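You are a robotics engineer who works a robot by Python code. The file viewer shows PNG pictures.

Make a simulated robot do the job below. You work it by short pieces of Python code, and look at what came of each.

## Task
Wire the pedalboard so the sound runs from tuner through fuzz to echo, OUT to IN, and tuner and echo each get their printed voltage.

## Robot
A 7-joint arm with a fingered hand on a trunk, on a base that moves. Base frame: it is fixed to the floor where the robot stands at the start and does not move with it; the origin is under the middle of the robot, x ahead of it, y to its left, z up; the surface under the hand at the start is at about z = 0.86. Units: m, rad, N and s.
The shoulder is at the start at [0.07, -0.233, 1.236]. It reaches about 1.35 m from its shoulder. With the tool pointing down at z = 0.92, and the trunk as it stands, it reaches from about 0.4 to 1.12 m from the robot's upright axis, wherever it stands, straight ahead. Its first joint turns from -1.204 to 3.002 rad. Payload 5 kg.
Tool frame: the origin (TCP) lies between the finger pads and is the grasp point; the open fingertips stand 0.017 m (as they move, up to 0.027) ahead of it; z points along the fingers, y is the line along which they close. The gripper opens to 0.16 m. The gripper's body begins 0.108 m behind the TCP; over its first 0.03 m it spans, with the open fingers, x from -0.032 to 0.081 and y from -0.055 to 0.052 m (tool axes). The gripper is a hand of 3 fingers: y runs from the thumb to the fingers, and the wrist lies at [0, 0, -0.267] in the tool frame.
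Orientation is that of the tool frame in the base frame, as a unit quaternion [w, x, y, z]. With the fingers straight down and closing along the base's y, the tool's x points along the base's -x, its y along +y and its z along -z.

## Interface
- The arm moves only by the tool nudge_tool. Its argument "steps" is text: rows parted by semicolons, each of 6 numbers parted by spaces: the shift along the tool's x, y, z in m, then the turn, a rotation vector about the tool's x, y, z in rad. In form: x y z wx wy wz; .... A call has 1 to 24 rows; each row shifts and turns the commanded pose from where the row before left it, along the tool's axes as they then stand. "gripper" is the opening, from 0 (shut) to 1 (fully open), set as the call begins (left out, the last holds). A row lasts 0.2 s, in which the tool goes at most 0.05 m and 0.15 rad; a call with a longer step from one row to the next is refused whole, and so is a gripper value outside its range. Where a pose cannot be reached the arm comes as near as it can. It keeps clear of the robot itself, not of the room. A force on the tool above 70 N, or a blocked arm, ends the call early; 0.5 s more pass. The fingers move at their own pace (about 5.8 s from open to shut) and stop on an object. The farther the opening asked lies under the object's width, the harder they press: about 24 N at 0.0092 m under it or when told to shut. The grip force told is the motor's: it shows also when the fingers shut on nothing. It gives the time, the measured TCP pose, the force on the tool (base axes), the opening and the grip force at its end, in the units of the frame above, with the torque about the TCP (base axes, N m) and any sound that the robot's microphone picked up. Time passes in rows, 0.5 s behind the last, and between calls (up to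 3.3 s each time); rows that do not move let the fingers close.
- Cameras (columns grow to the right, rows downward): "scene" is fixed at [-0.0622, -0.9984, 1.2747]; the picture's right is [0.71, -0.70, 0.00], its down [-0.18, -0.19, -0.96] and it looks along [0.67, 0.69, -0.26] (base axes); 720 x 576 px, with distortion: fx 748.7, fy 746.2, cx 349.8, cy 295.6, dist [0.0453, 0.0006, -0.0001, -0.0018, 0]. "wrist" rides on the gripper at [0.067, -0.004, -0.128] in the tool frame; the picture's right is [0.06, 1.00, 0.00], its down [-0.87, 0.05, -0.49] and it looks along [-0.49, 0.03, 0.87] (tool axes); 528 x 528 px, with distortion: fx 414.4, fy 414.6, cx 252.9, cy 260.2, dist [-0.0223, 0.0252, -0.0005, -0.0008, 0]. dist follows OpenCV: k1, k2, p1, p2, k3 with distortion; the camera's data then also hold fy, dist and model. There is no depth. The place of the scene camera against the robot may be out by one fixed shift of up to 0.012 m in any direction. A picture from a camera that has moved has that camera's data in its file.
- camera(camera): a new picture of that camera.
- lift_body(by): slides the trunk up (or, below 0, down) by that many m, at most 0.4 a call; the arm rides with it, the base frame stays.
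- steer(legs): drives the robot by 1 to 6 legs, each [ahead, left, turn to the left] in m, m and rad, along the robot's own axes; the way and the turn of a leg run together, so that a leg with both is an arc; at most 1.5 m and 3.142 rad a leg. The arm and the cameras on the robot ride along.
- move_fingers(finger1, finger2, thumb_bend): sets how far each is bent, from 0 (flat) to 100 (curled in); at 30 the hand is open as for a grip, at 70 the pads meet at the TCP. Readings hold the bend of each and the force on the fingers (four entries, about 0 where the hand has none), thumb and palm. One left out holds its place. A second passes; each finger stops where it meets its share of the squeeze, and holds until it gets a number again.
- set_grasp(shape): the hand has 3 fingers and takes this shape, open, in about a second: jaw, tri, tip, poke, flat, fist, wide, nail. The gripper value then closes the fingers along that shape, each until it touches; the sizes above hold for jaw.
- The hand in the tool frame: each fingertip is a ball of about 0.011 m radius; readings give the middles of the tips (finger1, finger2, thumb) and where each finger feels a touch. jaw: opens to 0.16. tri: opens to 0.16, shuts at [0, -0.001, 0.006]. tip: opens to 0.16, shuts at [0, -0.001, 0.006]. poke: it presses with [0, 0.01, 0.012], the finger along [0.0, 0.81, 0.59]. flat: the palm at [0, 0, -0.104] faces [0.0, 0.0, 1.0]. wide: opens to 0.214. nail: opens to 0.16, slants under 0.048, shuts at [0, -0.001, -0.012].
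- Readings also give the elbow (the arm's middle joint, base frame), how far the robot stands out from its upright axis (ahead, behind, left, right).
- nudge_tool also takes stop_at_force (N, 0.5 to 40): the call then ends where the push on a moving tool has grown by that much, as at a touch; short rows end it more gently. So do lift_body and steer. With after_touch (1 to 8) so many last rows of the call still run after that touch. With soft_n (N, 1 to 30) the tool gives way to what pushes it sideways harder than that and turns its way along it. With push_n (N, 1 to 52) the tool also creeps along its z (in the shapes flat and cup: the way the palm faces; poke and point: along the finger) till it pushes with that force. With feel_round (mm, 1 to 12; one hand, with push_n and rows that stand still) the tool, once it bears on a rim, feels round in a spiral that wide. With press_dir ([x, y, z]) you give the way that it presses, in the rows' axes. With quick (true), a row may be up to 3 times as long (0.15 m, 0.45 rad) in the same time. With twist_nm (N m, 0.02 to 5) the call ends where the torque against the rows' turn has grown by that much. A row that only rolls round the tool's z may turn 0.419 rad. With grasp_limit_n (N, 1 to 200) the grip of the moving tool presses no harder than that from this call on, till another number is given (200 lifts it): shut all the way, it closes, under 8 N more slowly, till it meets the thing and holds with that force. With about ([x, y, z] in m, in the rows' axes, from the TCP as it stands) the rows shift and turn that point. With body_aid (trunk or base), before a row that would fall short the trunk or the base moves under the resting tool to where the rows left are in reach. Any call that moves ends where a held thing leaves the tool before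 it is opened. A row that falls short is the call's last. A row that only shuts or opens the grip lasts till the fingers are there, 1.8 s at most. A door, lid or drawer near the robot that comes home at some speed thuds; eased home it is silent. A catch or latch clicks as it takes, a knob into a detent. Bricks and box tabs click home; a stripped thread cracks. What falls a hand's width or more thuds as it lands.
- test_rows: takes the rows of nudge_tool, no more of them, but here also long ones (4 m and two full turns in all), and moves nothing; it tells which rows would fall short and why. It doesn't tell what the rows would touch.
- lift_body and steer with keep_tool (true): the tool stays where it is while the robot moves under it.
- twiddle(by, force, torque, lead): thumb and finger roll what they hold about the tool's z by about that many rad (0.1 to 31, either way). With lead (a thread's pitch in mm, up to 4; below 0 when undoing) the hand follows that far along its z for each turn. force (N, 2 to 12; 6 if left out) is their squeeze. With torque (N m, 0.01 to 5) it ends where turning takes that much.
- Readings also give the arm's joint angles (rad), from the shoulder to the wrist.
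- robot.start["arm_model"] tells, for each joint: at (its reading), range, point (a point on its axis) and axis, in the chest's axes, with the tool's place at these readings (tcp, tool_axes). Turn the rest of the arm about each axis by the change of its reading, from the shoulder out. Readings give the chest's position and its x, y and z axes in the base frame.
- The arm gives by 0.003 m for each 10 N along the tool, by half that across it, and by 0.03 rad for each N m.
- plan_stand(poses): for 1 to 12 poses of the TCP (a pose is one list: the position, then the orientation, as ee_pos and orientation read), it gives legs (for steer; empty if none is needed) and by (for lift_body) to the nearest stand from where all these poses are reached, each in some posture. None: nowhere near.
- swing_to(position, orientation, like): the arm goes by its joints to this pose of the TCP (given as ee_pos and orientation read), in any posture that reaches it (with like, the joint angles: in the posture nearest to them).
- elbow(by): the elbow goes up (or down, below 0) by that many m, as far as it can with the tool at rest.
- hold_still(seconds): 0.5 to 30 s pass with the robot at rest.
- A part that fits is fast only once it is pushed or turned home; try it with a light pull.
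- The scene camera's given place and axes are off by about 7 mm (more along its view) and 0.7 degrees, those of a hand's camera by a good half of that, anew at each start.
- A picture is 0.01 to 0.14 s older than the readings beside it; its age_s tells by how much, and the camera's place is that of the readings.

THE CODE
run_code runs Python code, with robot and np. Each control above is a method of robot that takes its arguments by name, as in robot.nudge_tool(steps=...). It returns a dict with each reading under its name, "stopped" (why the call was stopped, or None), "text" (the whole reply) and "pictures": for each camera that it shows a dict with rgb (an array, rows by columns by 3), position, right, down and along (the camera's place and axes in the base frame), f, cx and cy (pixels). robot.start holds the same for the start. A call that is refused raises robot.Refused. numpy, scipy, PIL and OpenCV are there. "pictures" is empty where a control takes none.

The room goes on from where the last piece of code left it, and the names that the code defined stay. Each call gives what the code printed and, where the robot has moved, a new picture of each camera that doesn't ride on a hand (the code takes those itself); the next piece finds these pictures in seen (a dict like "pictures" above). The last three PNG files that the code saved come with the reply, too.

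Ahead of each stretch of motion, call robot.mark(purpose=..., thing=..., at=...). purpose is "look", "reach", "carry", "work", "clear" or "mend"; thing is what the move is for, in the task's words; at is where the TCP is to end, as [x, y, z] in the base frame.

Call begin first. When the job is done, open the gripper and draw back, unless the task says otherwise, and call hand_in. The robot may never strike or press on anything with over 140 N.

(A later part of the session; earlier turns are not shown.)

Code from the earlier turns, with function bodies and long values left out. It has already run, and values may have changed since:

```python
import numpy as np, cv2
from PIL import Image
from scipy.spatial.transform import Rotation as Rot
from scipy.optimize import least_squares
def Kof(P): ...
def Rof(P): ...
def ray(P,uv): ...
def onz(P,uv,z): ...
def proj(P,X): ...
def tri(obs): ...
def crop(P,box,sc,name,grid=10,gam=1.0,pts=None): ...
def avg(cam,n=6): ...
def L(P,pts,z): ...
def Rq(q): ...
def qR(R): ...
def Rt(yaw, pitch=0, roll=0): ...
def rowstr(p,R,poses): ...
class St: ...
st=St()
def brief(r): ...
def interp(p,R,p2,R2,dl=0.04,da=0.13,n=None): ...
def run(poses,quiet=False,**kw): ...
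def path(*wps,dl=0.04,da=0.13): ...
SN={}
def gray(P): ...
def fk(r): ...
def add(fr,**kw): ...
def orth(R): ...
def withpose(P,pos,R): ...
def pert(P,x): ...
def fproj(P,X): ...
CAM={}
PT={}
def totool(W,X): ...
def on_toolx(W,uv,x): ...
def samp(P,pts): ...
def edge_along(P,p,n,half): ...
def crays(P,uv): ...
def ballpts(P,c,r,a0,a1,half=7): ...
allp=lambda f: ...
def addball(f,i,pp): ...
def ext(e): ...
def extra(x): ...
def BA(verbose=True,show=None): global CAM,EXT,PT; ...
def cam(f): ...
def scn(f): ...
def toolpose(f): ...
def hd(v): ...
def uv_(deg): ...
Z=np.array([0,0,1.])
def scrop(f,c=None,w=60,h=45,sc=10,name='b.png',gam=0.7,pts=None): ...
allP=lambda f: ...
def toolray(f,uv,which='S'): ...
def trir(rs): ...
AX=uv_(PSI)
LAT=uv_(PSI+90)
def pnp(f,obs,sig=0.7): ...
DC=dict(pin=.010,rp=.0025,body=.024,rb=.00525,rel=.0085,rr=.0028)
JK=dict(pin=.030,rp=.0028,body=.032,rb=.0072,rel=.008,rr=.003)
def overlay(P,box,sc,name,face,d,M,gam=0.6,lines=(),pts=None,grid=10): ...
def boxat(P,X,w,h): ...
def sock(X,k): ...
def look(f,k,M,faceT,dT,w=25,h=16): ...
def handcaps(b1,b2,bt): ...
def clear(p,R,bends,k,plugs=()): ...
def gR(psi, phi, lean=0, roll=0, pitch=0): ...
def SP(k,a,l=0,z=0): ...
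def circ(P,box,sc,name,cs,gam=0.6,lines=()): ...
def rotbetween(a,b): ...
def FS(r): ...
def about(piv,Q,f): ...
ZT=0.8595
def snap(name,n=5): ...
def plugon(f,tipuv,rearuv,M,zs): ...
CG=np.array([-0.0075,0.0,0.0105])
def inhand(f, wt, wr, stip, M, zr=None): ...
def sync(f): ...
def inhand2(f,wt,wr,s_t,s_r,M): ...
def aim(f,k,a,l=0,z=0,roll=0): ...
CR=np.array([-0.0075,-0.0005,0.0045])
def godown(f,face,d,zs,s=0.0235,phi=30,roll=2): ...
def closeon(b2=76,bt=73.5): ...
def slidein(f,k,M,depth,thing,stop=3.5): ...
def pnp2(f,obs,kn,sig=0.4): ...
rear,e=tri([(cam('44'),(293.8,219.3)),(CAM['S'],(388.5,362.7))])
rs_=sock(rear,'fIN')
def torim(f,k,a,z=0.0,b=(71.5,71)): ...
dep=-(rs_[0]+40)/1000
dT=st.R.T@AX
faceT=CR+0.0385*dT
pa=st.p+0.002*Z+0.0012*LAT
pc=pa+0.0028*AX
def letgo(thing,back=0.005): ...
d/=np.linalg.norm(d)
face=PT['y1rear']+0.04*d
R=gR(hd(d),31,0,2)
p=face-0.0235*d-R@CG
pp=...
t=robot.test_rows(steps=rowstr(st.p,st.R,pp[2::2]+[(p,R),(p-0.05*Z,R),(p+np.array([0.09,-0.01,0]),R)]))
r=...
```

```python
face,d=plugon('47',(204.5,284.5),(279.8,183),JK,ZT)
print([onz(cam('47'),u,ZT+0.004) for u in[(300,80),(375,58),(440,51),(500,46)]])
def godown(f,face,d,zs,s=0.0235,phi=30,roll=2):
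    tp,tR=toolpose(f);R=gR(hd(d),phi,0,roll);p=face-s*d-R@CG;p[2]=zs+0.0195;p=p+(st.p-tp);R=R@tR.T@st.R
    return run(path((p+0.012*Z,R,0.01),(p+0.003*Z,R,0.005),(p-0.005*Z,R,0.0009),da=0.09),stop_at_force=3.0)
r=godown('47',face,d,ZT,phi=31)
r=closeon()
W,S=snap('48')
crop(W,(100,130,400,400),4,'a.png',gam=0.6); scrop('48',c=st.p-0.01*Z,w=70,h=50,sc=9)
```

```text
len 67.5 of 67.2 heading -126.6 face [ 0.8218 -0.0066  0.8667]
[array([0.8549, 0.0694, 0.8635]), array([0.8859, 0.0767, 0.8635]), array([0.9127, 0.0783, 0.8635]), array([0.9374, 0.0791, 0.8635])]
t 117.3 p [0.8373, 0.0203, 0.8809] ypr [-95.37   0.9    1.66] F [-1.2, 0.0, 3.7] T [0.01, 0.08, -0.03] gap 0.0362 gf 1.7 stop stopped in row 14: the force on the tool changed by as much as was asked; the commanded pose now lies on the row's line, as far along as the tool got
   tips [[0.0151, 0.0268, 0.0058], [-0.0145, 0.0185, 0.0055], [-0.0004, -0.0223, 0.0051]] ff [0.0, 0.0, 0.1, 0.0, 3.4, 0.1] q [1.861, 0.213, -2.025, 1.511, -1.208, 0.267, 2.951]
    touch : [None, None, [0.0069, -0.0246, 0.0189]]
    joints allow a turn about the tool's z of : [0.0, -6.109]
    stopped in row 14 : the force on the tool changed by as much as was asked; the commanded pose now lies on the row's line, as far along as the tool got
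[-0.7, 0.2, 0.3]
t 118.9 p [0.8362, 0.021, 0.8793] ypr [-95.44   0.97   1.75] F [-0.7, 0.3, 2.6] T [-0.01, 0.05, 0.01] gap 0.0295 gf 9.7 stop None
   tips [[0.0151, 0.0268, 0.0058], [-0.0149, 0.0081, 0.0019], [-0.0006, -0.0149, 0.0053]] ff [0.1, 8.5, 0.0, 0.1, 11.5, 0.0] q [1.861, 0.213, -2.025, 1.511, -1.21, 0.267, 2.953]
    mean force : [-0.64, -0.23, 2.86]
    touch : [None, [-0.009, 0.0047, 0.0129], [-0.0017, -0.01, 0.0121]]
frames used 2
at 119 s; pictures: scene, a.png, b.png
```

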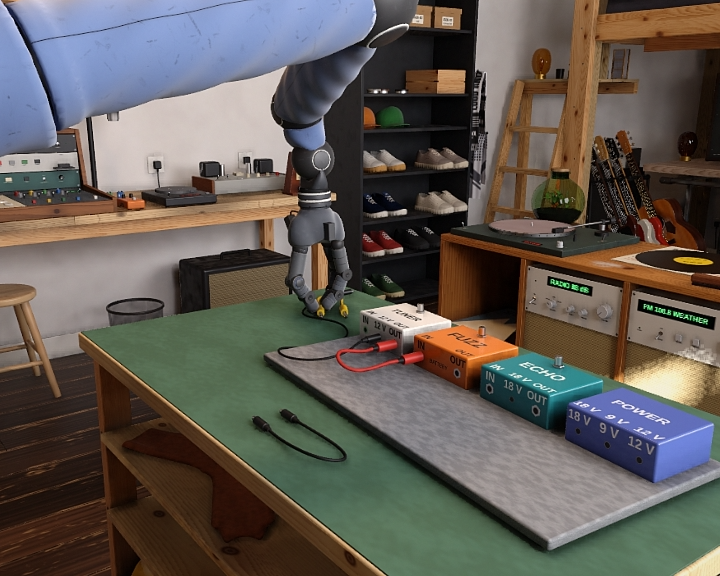

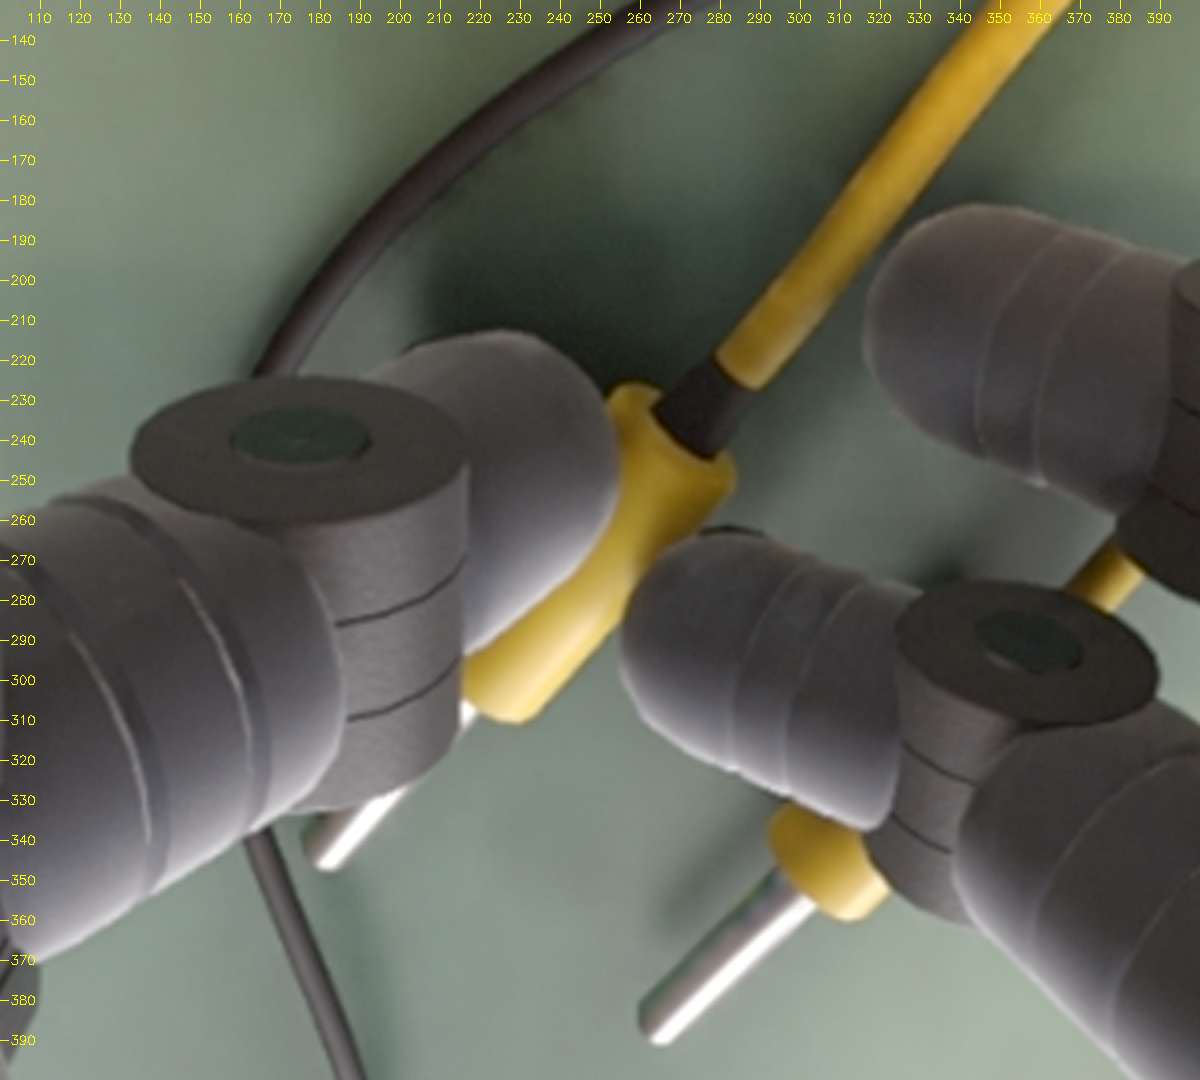

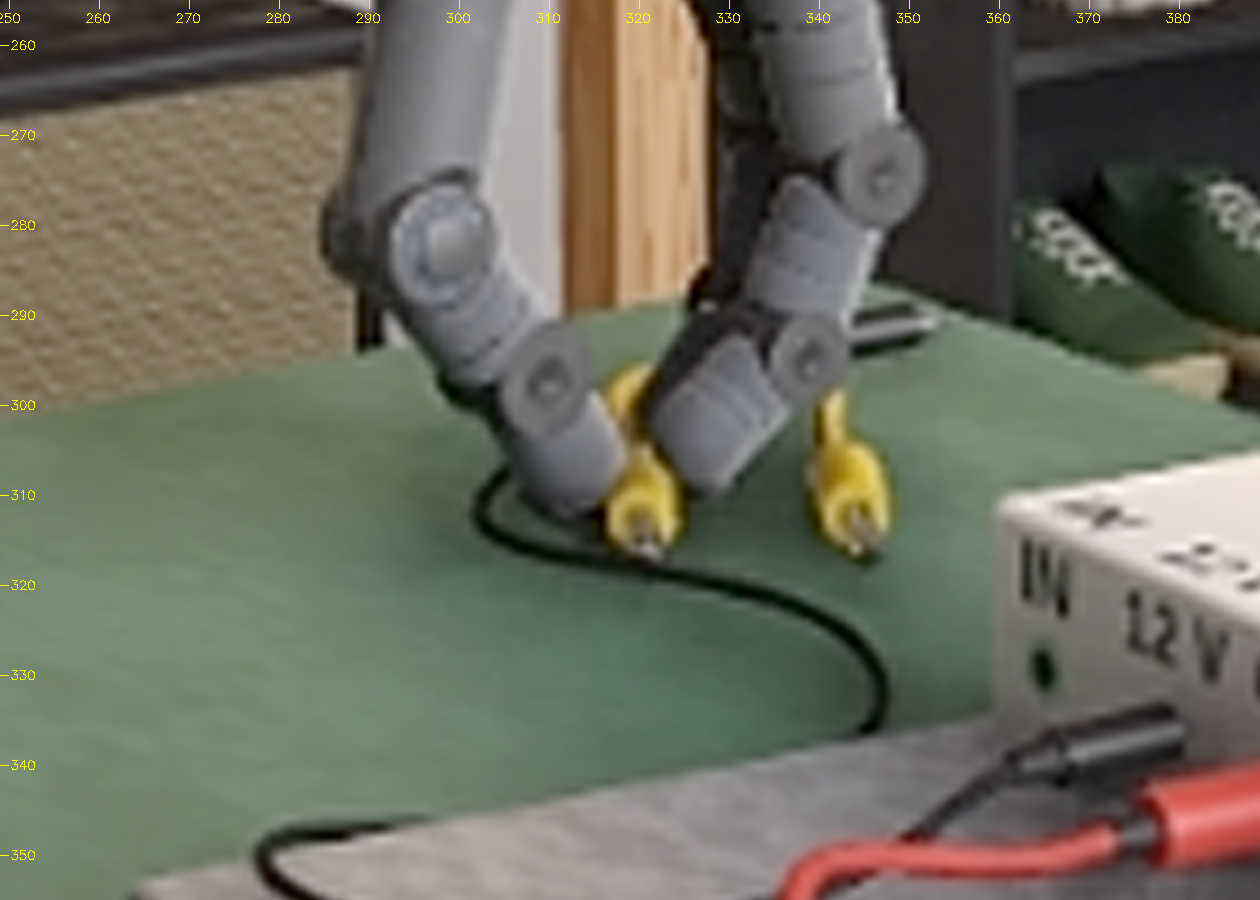

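```python
crop(SN['48'][1],(0,0,720,576),2,'b.png',grid=50,gam=0.8)
crop(SN['48'][0],(0,0,528,528),2,'a.png',grid=50,gam=0.7)
print(st.last['joint angles'])
```

```text
[1.861, 0.213, -2.025, 1.511, -1.21, 0.267, 2.953]
at 119 s; pictures: b.png, a.png
```

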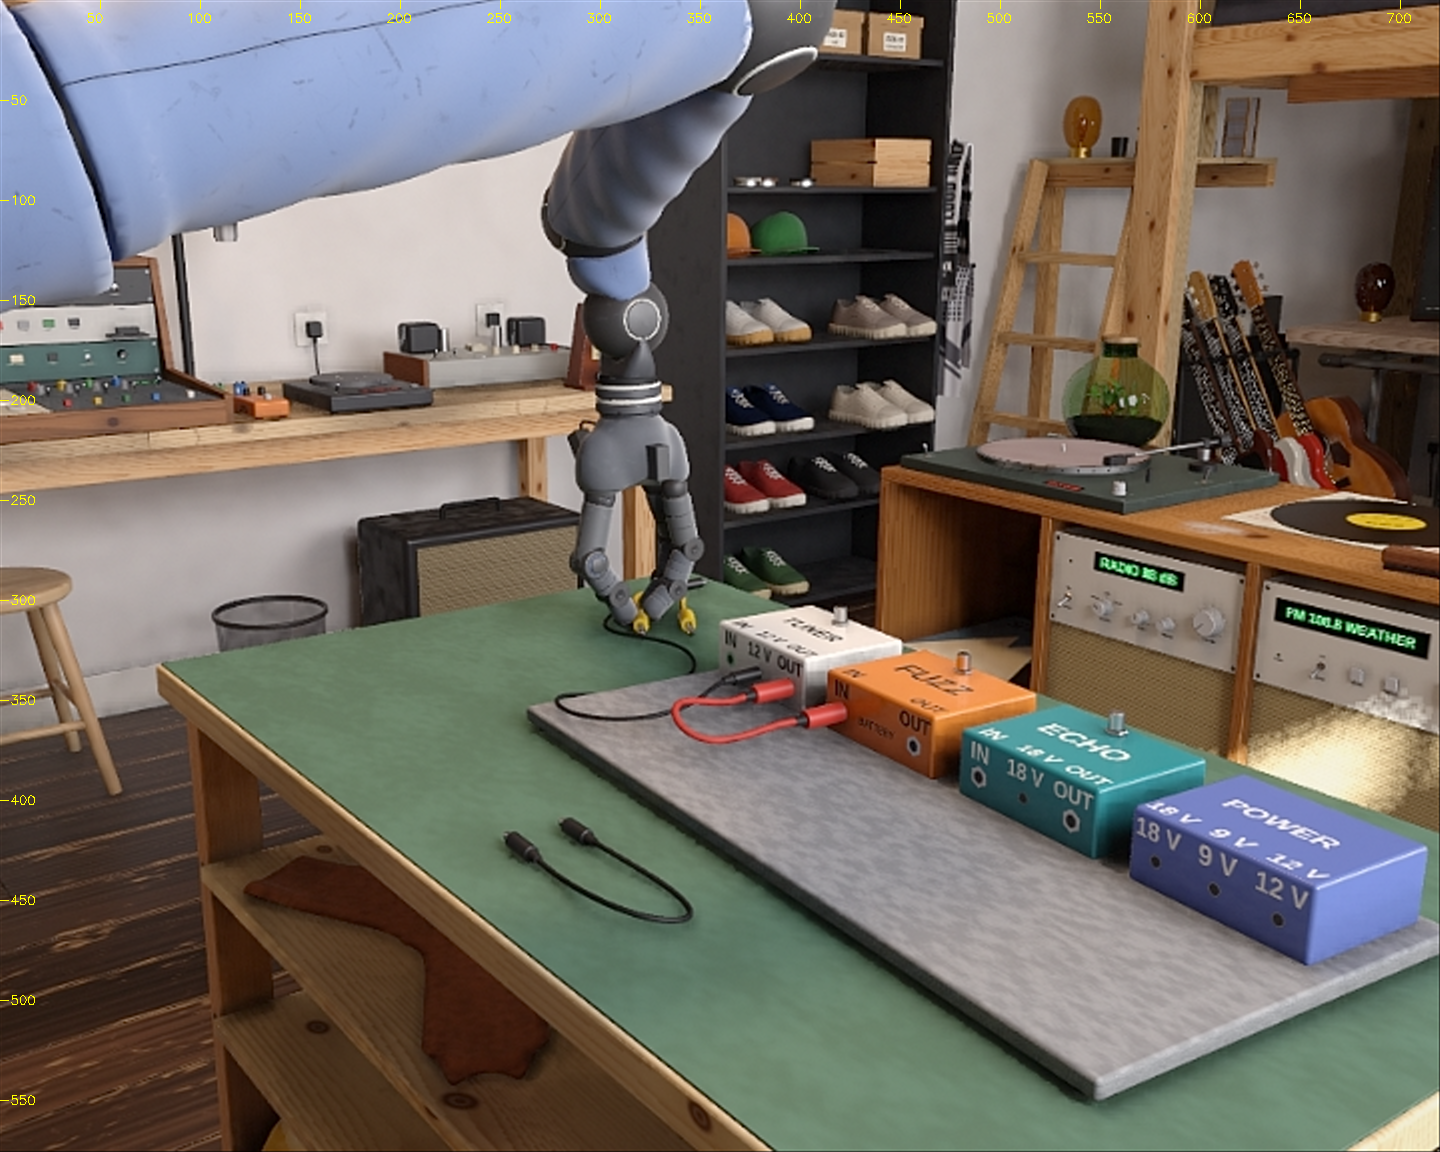

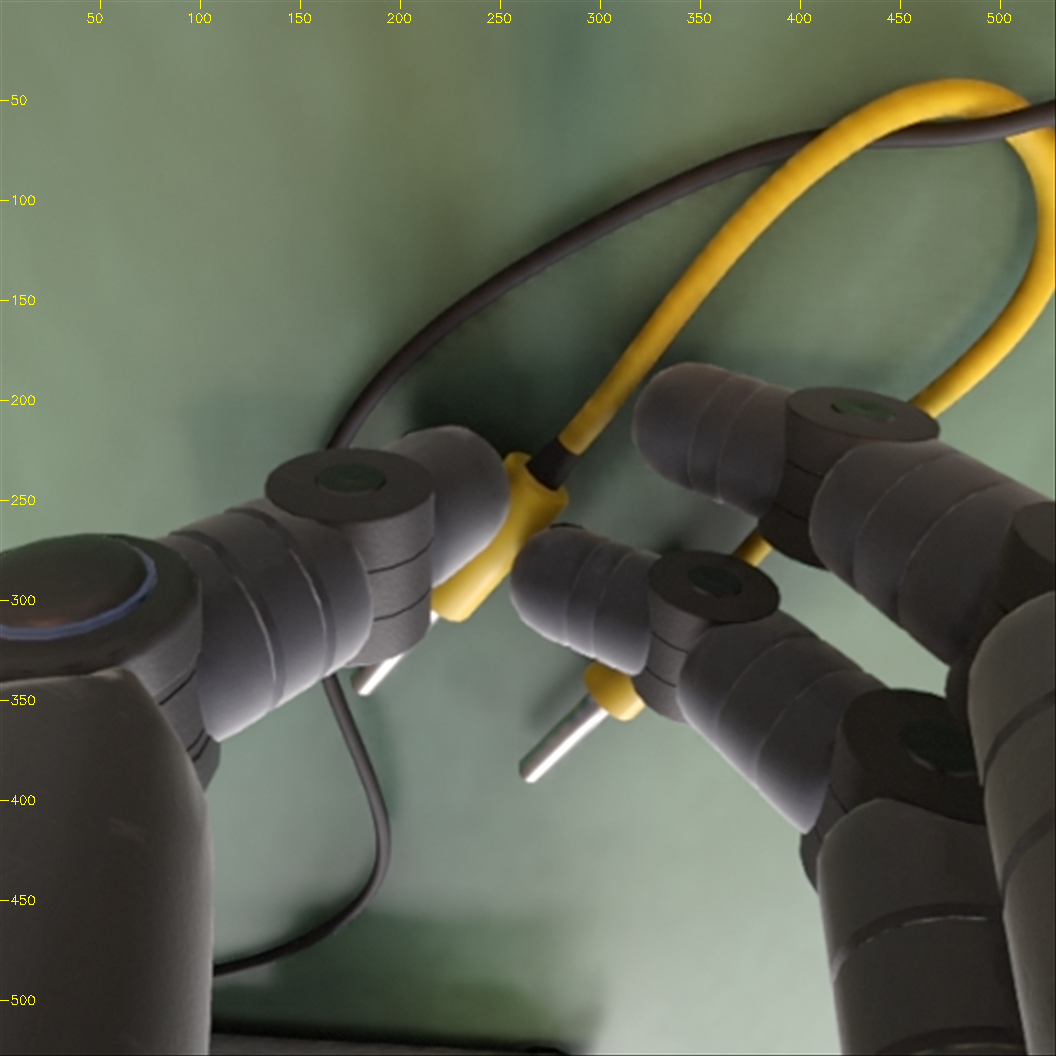

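```python
robot.mark(purpose='carry',thing='yellow patch lead',at=[0.857,0.02,0.925])
p0=st.p.copy()
r=run(path((p0+0.016*Z,None,0.004),(p0+np.array([0.005,0,0.035]),None,0.007),(p0+np.array([0.02,0,0.045]),None,0.009)))
snap('49')
crop(SN['49'][0],(0,0,528,528),2,'a.png',grid=50,gam=0.7)
scrop('49',c=np.array([0.9,0.05,0.88]),w=70,h=50,sc=9)
```

```text
t 121.7 p [0.8558, 0.0205, 0.9233] ypr [-95.37   0.97   1.75] F [-0.1, 1.0, -0.8] T [0.04, 0.06, -0.04] gap 0.0297 gf 8.5 stop None
   tips [[0.0151, 0.0268, 0.0058], [-0.0149, 0.0081, 0.0019], [-0.0006, -0.0149, 0.0053]] ff [0.0, 8.5, 0.0, 0.0, 8.2, 0.1] q [1.895, 0.204, -2.004, 1.456, -1.255, 0.318, 2.904]
    touch : [None, [-0.0093, 0.0042, 0.0144], [-0.0053, -0.0093, 0.0102]]
    joints allow a turn about the tool's z of : [0.175, -6.109]
frames used 4
at 122 s; pictures: scene, a.png, b.png
```

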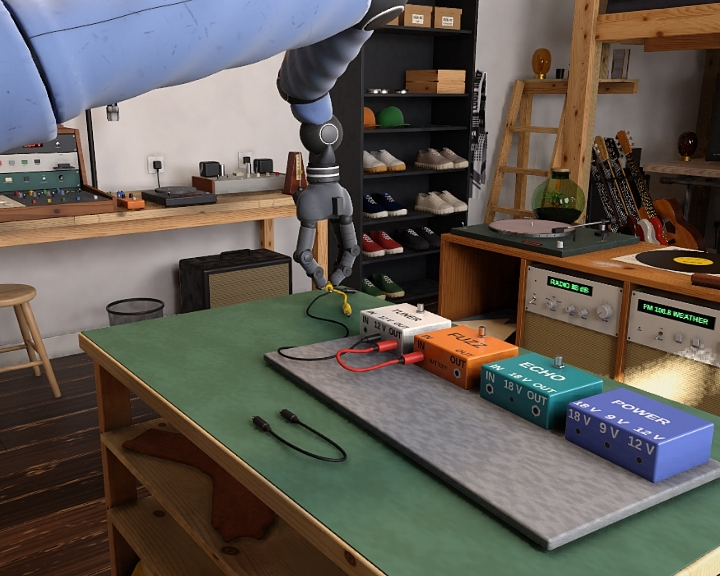

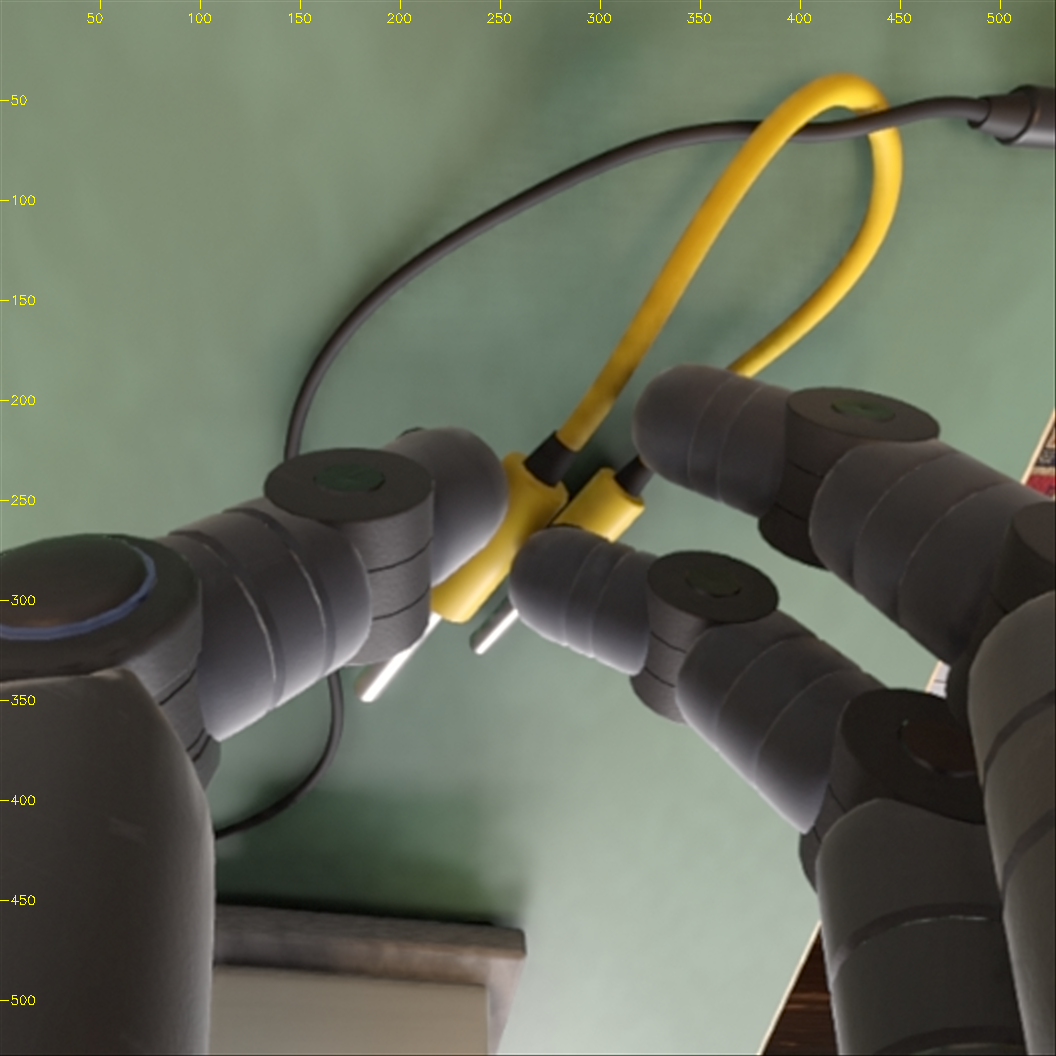

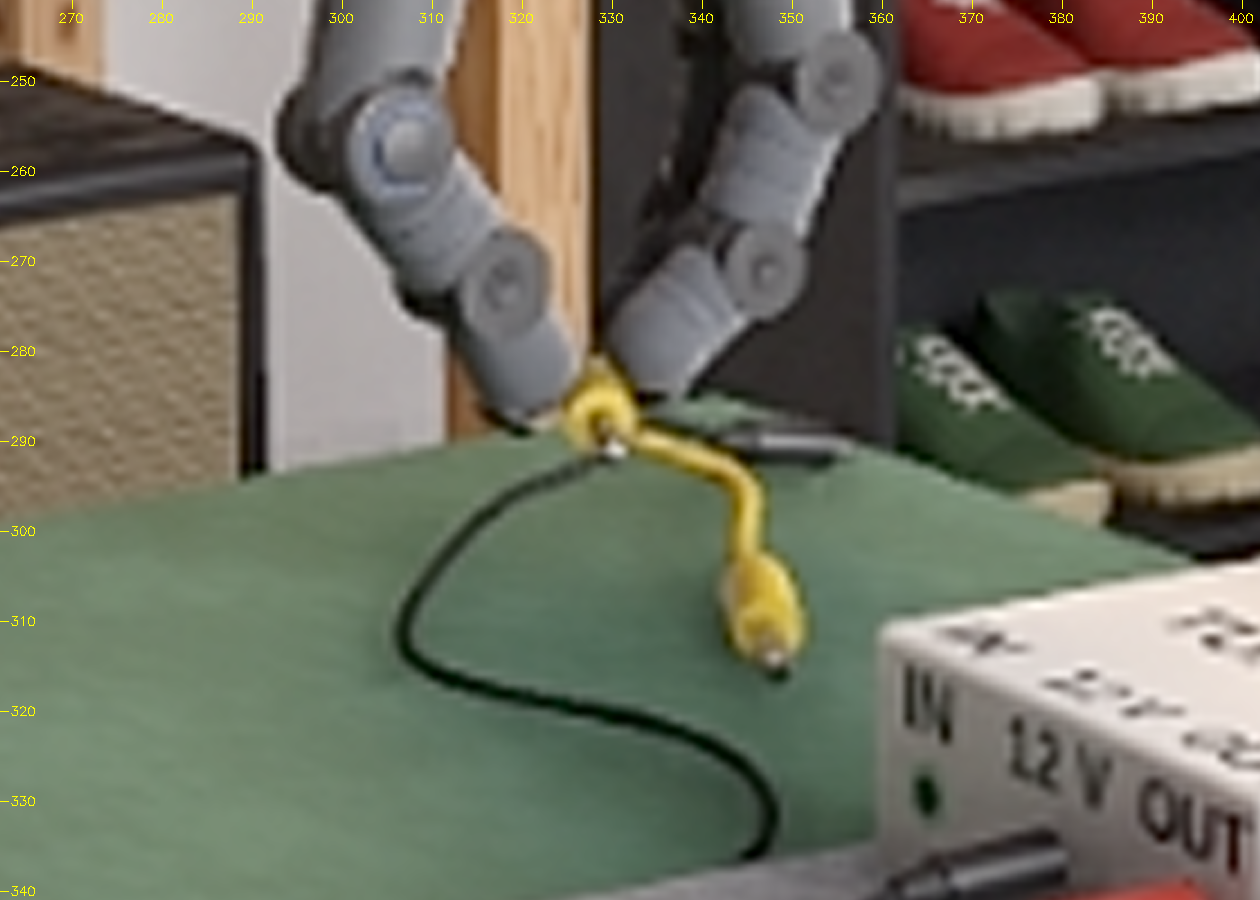

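```python
C=cam('49')
for nm,w,s in [('y1tip',(183,346),(330.3,290.5)),('y2tip',(240,323),(348.5,314.5)),('y2rear',(322,233),(344.8,303)),('k2rim',(510,58),(344.5,290))]:
    print(nm,tri([(C,w),(CAM['S'],s)]))
for z in (0.005,0.015,0.025): print(z,onz(C,(441,61),ZT+z),fproj(CAM['S'],onz(C,(441,61),ZT+z)),onz(C,(488,55),ZT+z))
for w in [(526,207),(470,330),(410,462),(380,526)]: print('edge',onz(C,w,ZT))
ims=[]
keys=[k for k in SN if k.isdigit() and 22<=int(k)<=37]
for k in keys:
    S=SN[k][1];u=fproj(CAM['S'],SN[k][0]['tp'])[0].astype(int)
    im=np.clip(S['rgb'],0,255).astype(np.uint8)[u[1]-25:u[1]+75,u[0]-75:u[0]+55];im=cv2.resize(im,None,fx=2.7,fy=2.7,interpolation=cv2.INTER_CUBIC);cv2.putText(im,k,(5,20),0,0.7,(255,255,0),2);ims.append(im)
while len(ims)%4: ims.append(ims[-1]*0)
Image.fromarray(np.vstack([np.hstack(ims[i:i+4]) for i in range(0,len(ims),4)])).save('c.png')
```

```text
y1tip (array([ 0.8216, -0.0275,  0.9116]), [0.3, 0.3])
y2tip (array([ 0.8446, -0.0517,  0.8667]), [0.1, 0.1])
y2rear (array([0.8862, 0.0018, 0.8689]), [0.1, 0.1])
k2rim (array([0.9567, 0.0756, 0.8673]), [0.6, 0.6])
0.005 [0.931  0.0748 0.8645] [[335.8199 293.5753]] [0.9497 0.0764 0.8645]
0.015 [0.9265 0.0756 0.8745] [[333.8884 289.1331]] [0.9442 0.0771 0.8745]
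0.025 [0.922  0.0764 0.8845] [[331.9434 284.6602]] [0.9386 0.0779 0.8845]
edge [0.9895 0.0073 0.8595]
edge [ 0.9797 -0.0702  0.8595]
edge [ 0.9644 -0.1938  0.8595]
edge [ 0.953  -0.2791  0.8595]
at 122 s; pictures: c.png
```

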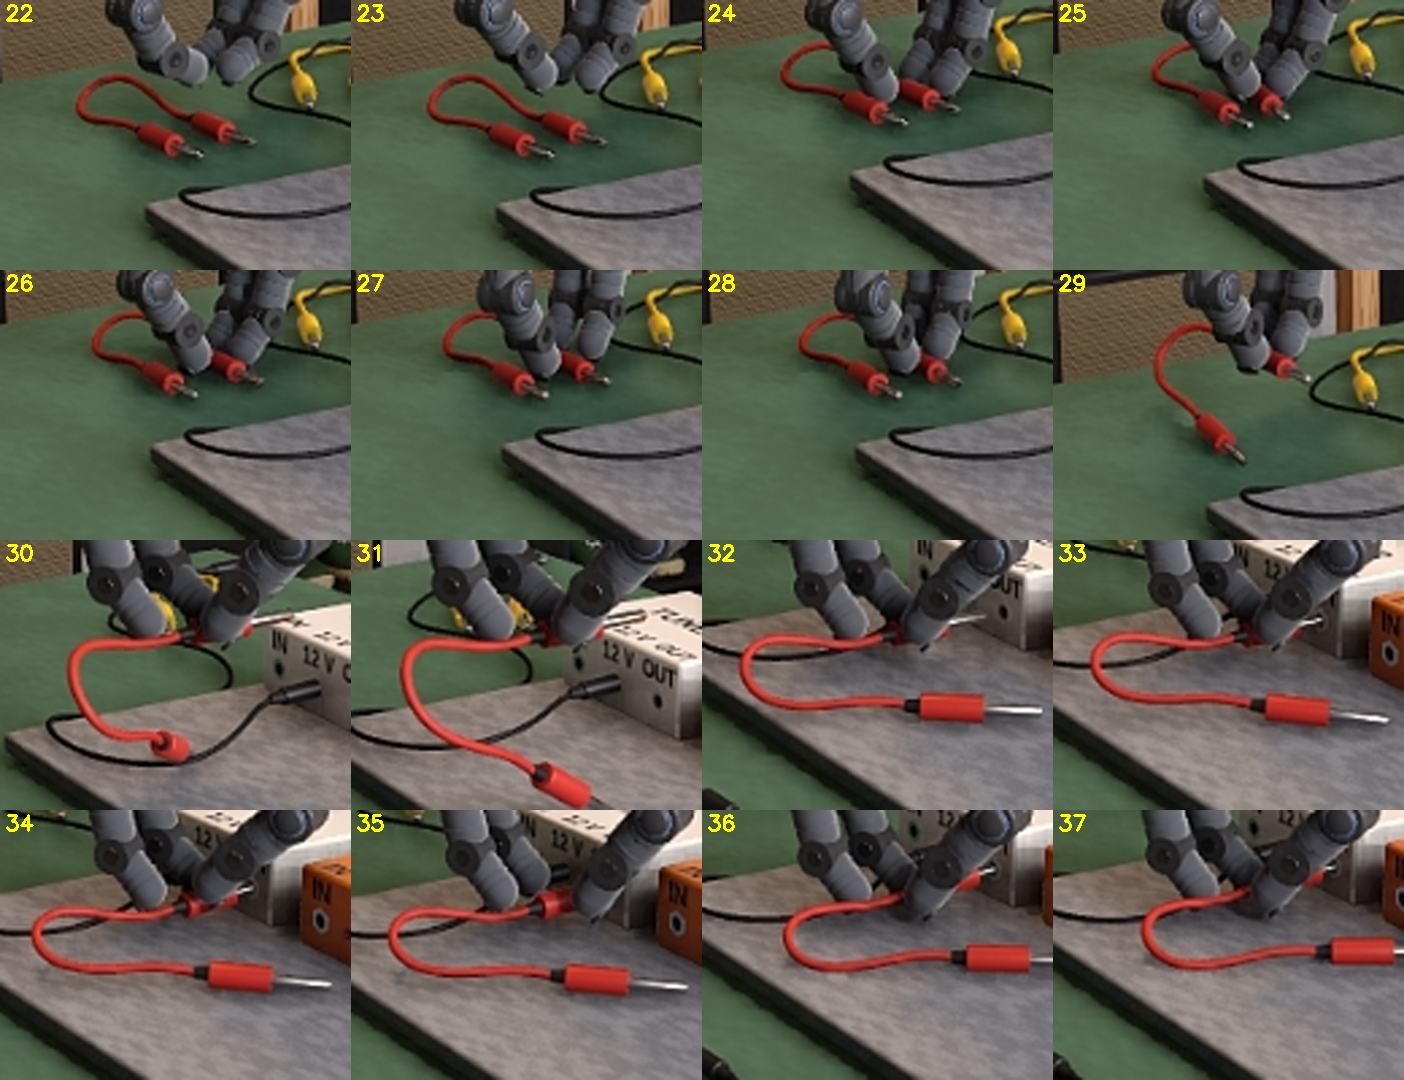

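```python
dh=uv_(-126.6) if np.ndim(uv_(-126.6)) else None
print(dh)
left=np.cross(Z,dh)
def pitched(a,R0): return Rot.from_rotvec(np.radians(a)*left).as_matrix()@R0
R49=st.R.copy();p49=st.p.copy()
for a in(55,65,72):
    ps=path((np.array([0.83,0.015,0.94]),pitched(a*0.45,R49),0.01),(np.array([0.824,0.035,0.945]),pitched(a,R49),0.01),da=0.11)
    r=robot.test_rows(steps=rowstr(st.p,st.R,ps));print(a,len(ps),r['text'][:600]); print(ps[-1][1][:,2], ps[-1][0]-0.267*ps[-1][1][:,2])
print(robot.start['arm_model'])
print(st.last['elbow'],st.last['chest position'],st.last['chest axes'])
```

```text
[-0.5962 -0.8028  0.    ]
55 9 every row is in reach
fingertips at the last pose, as now bent (base frame): [[0.847, 0.042, 0.962], [0.832, 0.024, 0.935], [0.812, 0.043, 0.933]]
[ 0.5152  0.6384 -0.5719] [ 0.6865 -0.1355  1.0977]
65 11 every row is in reach
fingertips at the last pose, as now bent (base frame): [[0.845, 0.039, 0.965], [0.833, 0.025, 0.934], [0.814, 0.044, 0.933]]
[ 0.5669  0.7081 -0.4208] [ 0.6726 -0.1541  1.0574]
72 13 every row is in reach
fingertips at the last pose, as now bent (base frame): [[0.843, 0.037, 0.967], [0.834, 0.026, 0.934], [0.814, 0.045, 0.934]]
[ 0.5935  0.7439 -0.3072] [ 0.6655 -0.1636  1.027 ]
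{'at': [2.38377, 0.6463, -1.97449, 1.94744, -1.46084, 0.62448, 1.2034], 'range': [[-1.15192, 2.96706], [-0.40143, 2.56563], [-2.56563, 2.56563], [0.03491, 2.51327], [-1.46608, 1.46608], [-2.00713, 2.00713], [-3.00197, 3.00197]], 'point': [[0.0652, -0.1406, 0.0013], [0.0652, -0.2285, 0.0017], [0.1572, -0.3296, 0.1001], [0.3971, -0.5378, 0.3348], [0.6027, -0.1653, 0.318], [0.6547, -0.1856, 0.2421], [0.6551, -0.186, 0.1871]], 'axis': [[0.0, -1.0, 0.0038], [0.729, -0.0026, -0.6845], [0.5464, -0.6, 0.5843], [-0.5085, 0.3167, 0.8007], [0.7529, -0.2877, 0.5919], [0.3595, 0.9331, -0.0036], [0.007, -0.0066, -1.0]], 'slides': [False, False, False, False, False, False, False], 'tcp': [0.6565, -0.1874, -0.0247], 'tool_axes': [[-1.0, 0.0003, -0.007], [0.0003, 1.0, -0.0066], [0.007, -0.0066, -1.0]]}
[0.6029, -0.3115, 1.3939] [0.007, -0.0034, 1.2338] [[1.0, 0.0, -0.0054], [0.0, 1.0, 0.0021], [0.0054, -0.0021, 1.0]]
at 122 s; pictures: scene
```

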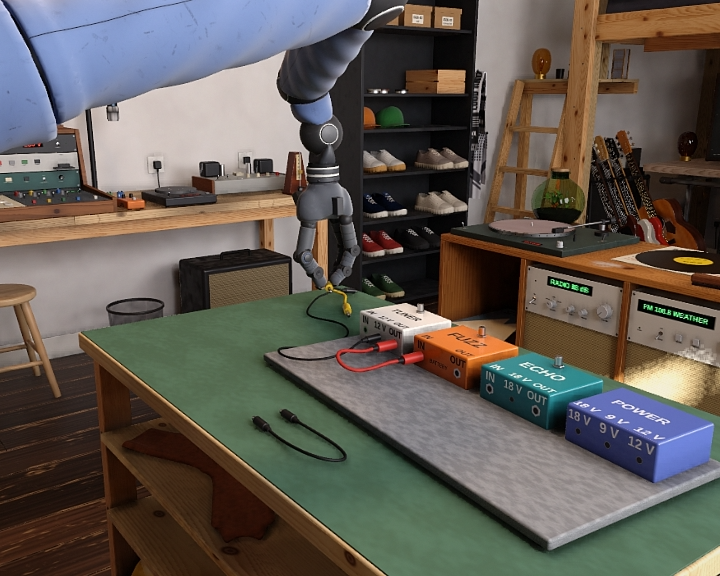

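```python
robot.mark(purpose='carry',thing='yellow patch lead',at=[0.824,0.025,0.945])
ps=path((np.array([0.83,0.012,0.938]),pitched(29,R49),0.01),(np.array([0.824,0.025,0.945]),pitched(65,R49),0.01),da=0.09)
r=run(ps);print(r['elbow'])
snap('50')
crop(SN['50'][0],(0,0,528,528),2,'a.png',grid=50,gam=0.7)
scrop('50',c=np.array([0.87,0.04,0.91]),w=70,h=55,sc=9)
```

```text
t 123.9 p [0.8264, 0.0142, 0.9382] ypr [-90.91 -27.64  21.27] F [-0.6, 0.1, 1.0] T [0.0, 0.0, -0.04] gap 0.0262 gf 0.0 stop stopped in row 8: the held thing left the tool; the commanded pose is now the measured one
   tips [[0.0151, 0.0268, 0.0058], [-0.0145, -0.0009, -0.0015], [-0.0004, -0.0122, 0.0038]] ff [0.0, 0.0, 0.1, 0.1, 0.0, 0.0] q [1.812, 0.604, -1.892, 1.92, -0.792, -0.145, 2.972]
    joints allow a turn about the tool's z of : [0.0, -6.109]
    stopped in row 8 : the held thing left the tool; the commanded pose is now the measured one
[0.5453, -0.5216, 1.3376]
at 124 s; pictures: scene, a.png, b.png
```

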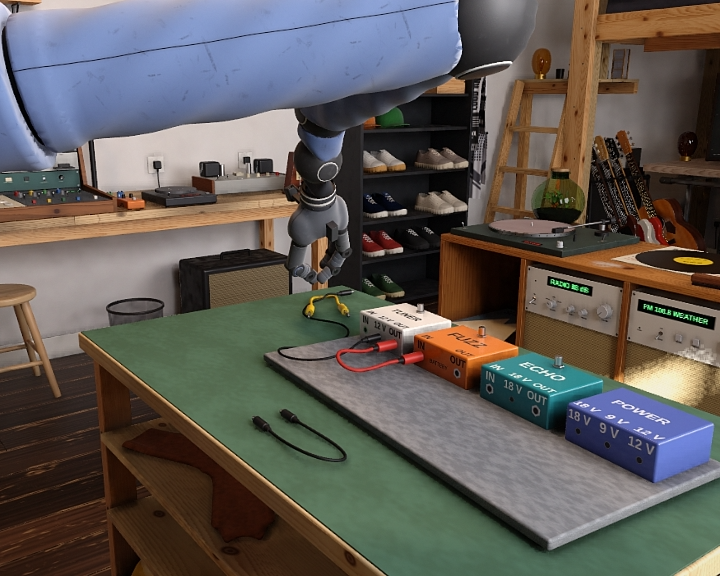

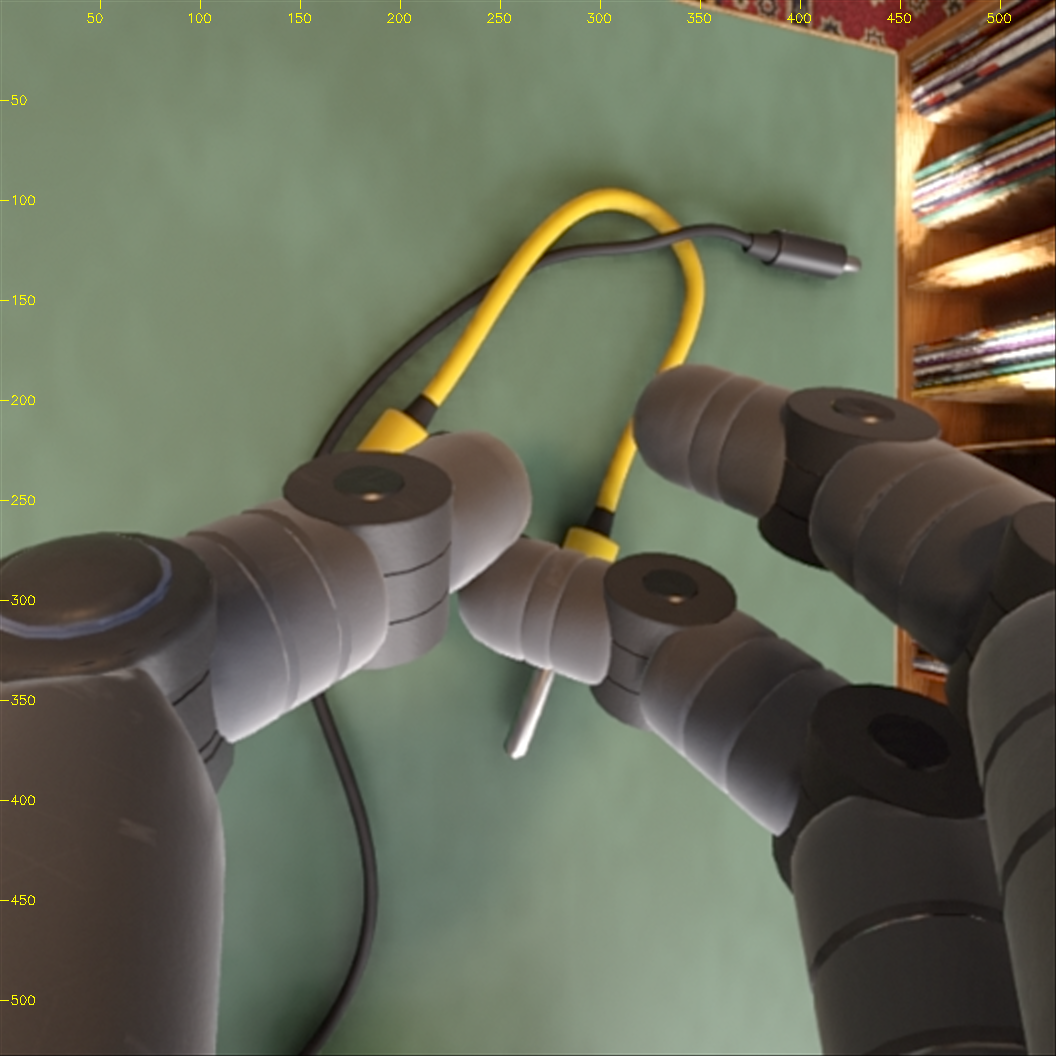

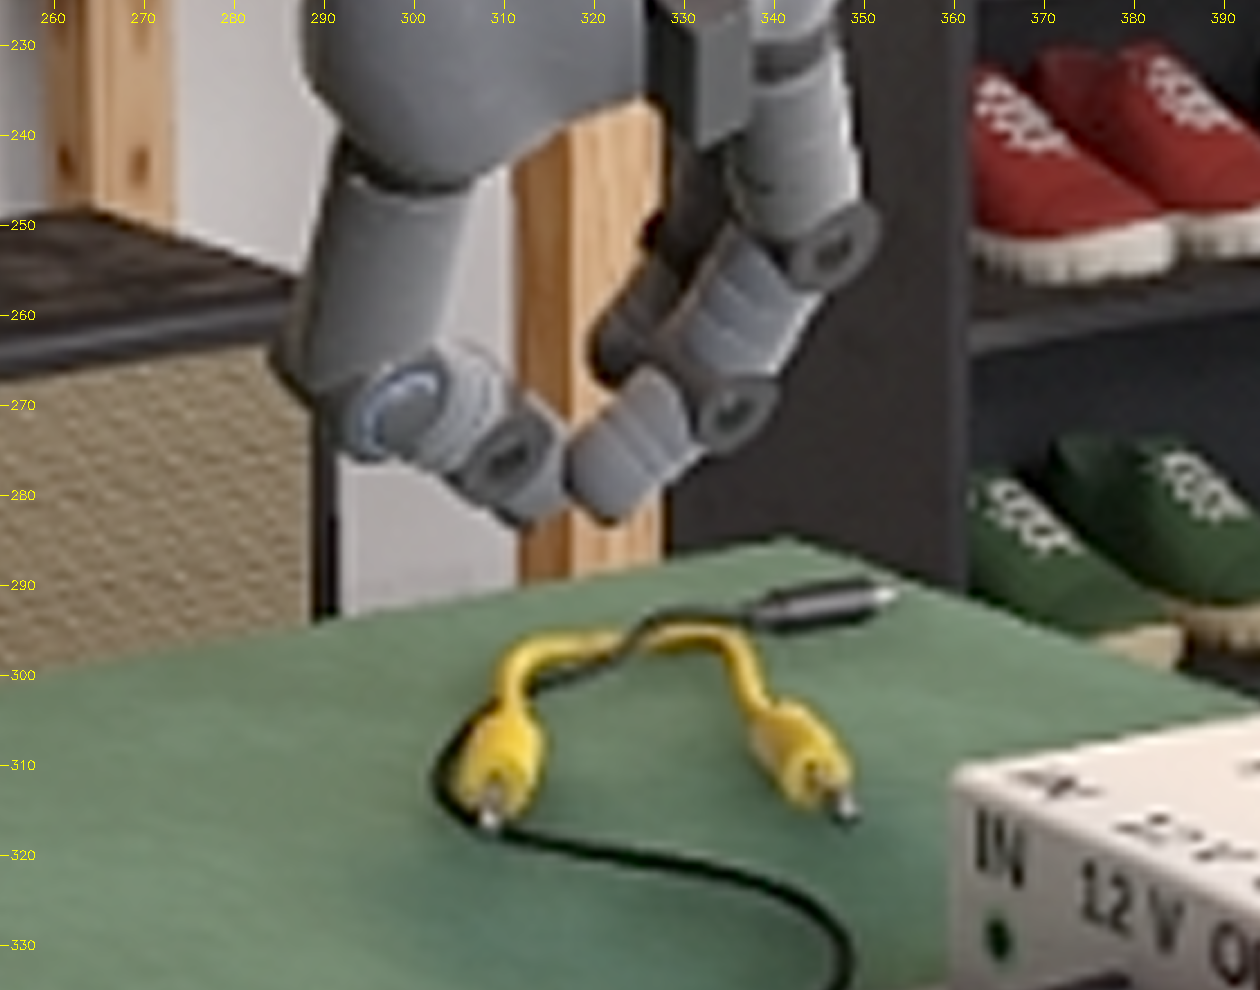

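```python
def topmap(C,x0,x1,y0,y1,z,name,res=0.00025,gam=0.7,pts=()):
    xs=np.arange(x1,x0,-res);ys=np.arange(y1,y0,-res);X,Y=np.meshgrid(xs,ys,indexing='ij')
    uv=fproj(C,np.c_[X.ravel(),Y.ravel(),np.full(X.size,z)]).reshape(*X.shape,2).astype(np.float32)
    im=cv2.remap((255*(np.clip(C['rgb'],0,255)/255)**gam).astype(np.uint8),uv[...,0],uv[...,1],cv2.INTER_CUBIC)
    g=0.02 if res<0.0005 else 0.05
    for x in np.arange(np.ceil(x0/g)*g,x1,g): r=int((x1-x)/res);cv2.line(im,(0,r),(12,r),(255,255,0));cv2.putText(im,'%.2f'%x,(14,r+4),0,0.45,(255,255,0))
    for y in np.arange(np.ceil(y0/g)*g,y1,g): c=int((y1-y)/res);cv2.line(im,(c,0),(c,12),(255,255,0));cv2.putText(im,'%.2f'%y,(c-18,26),0,0.45,(255,255,0))
    for p in pts: cv2.drawMarker(im,(int((y1-p[1])/res),int((x1-p[0])/res)),(255,0,255),cv2.MARKER_CROSS,11,1)
    Image.fromarray(im).save(name)
C=cam('50')
topmap(C,0.72,1.03,-0.17,0.16,ZT+0.005,'c.png')
k2face,k2d=plugon('50',(427.5,132.5),(375,121.3),DC,ZT)
print(tri([(C,(427.5,132.5)),(CAM['S'],(352.8,291.2))]))
y2face,y2d=plugon('50',(257.5,373.5),(303,254),JK,ZT)
print('y1',onz(C,(215,199),ZT+0.007),onz(CAM['S'],(308.5,315.8),ZT+0.007))
crop(C,(330,80,460,170),9,'a.png',gam=0.7)
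```

```text
len 39.9 of 40.0 heading -11.1 face [0.9706 0.0729 0.8648]
(array([0.9787, 0.0727, 0.8619]), [1.7, 1.7])
len 68.1 of 67.2 heading -120.9 face [ 0.8587 -0.0267  0.8667]
y1 [0.8342 0.042  0.8665] [ 0.787  -0.0069  0.8665]
at 124 s; pictures: c.png, a.png
```

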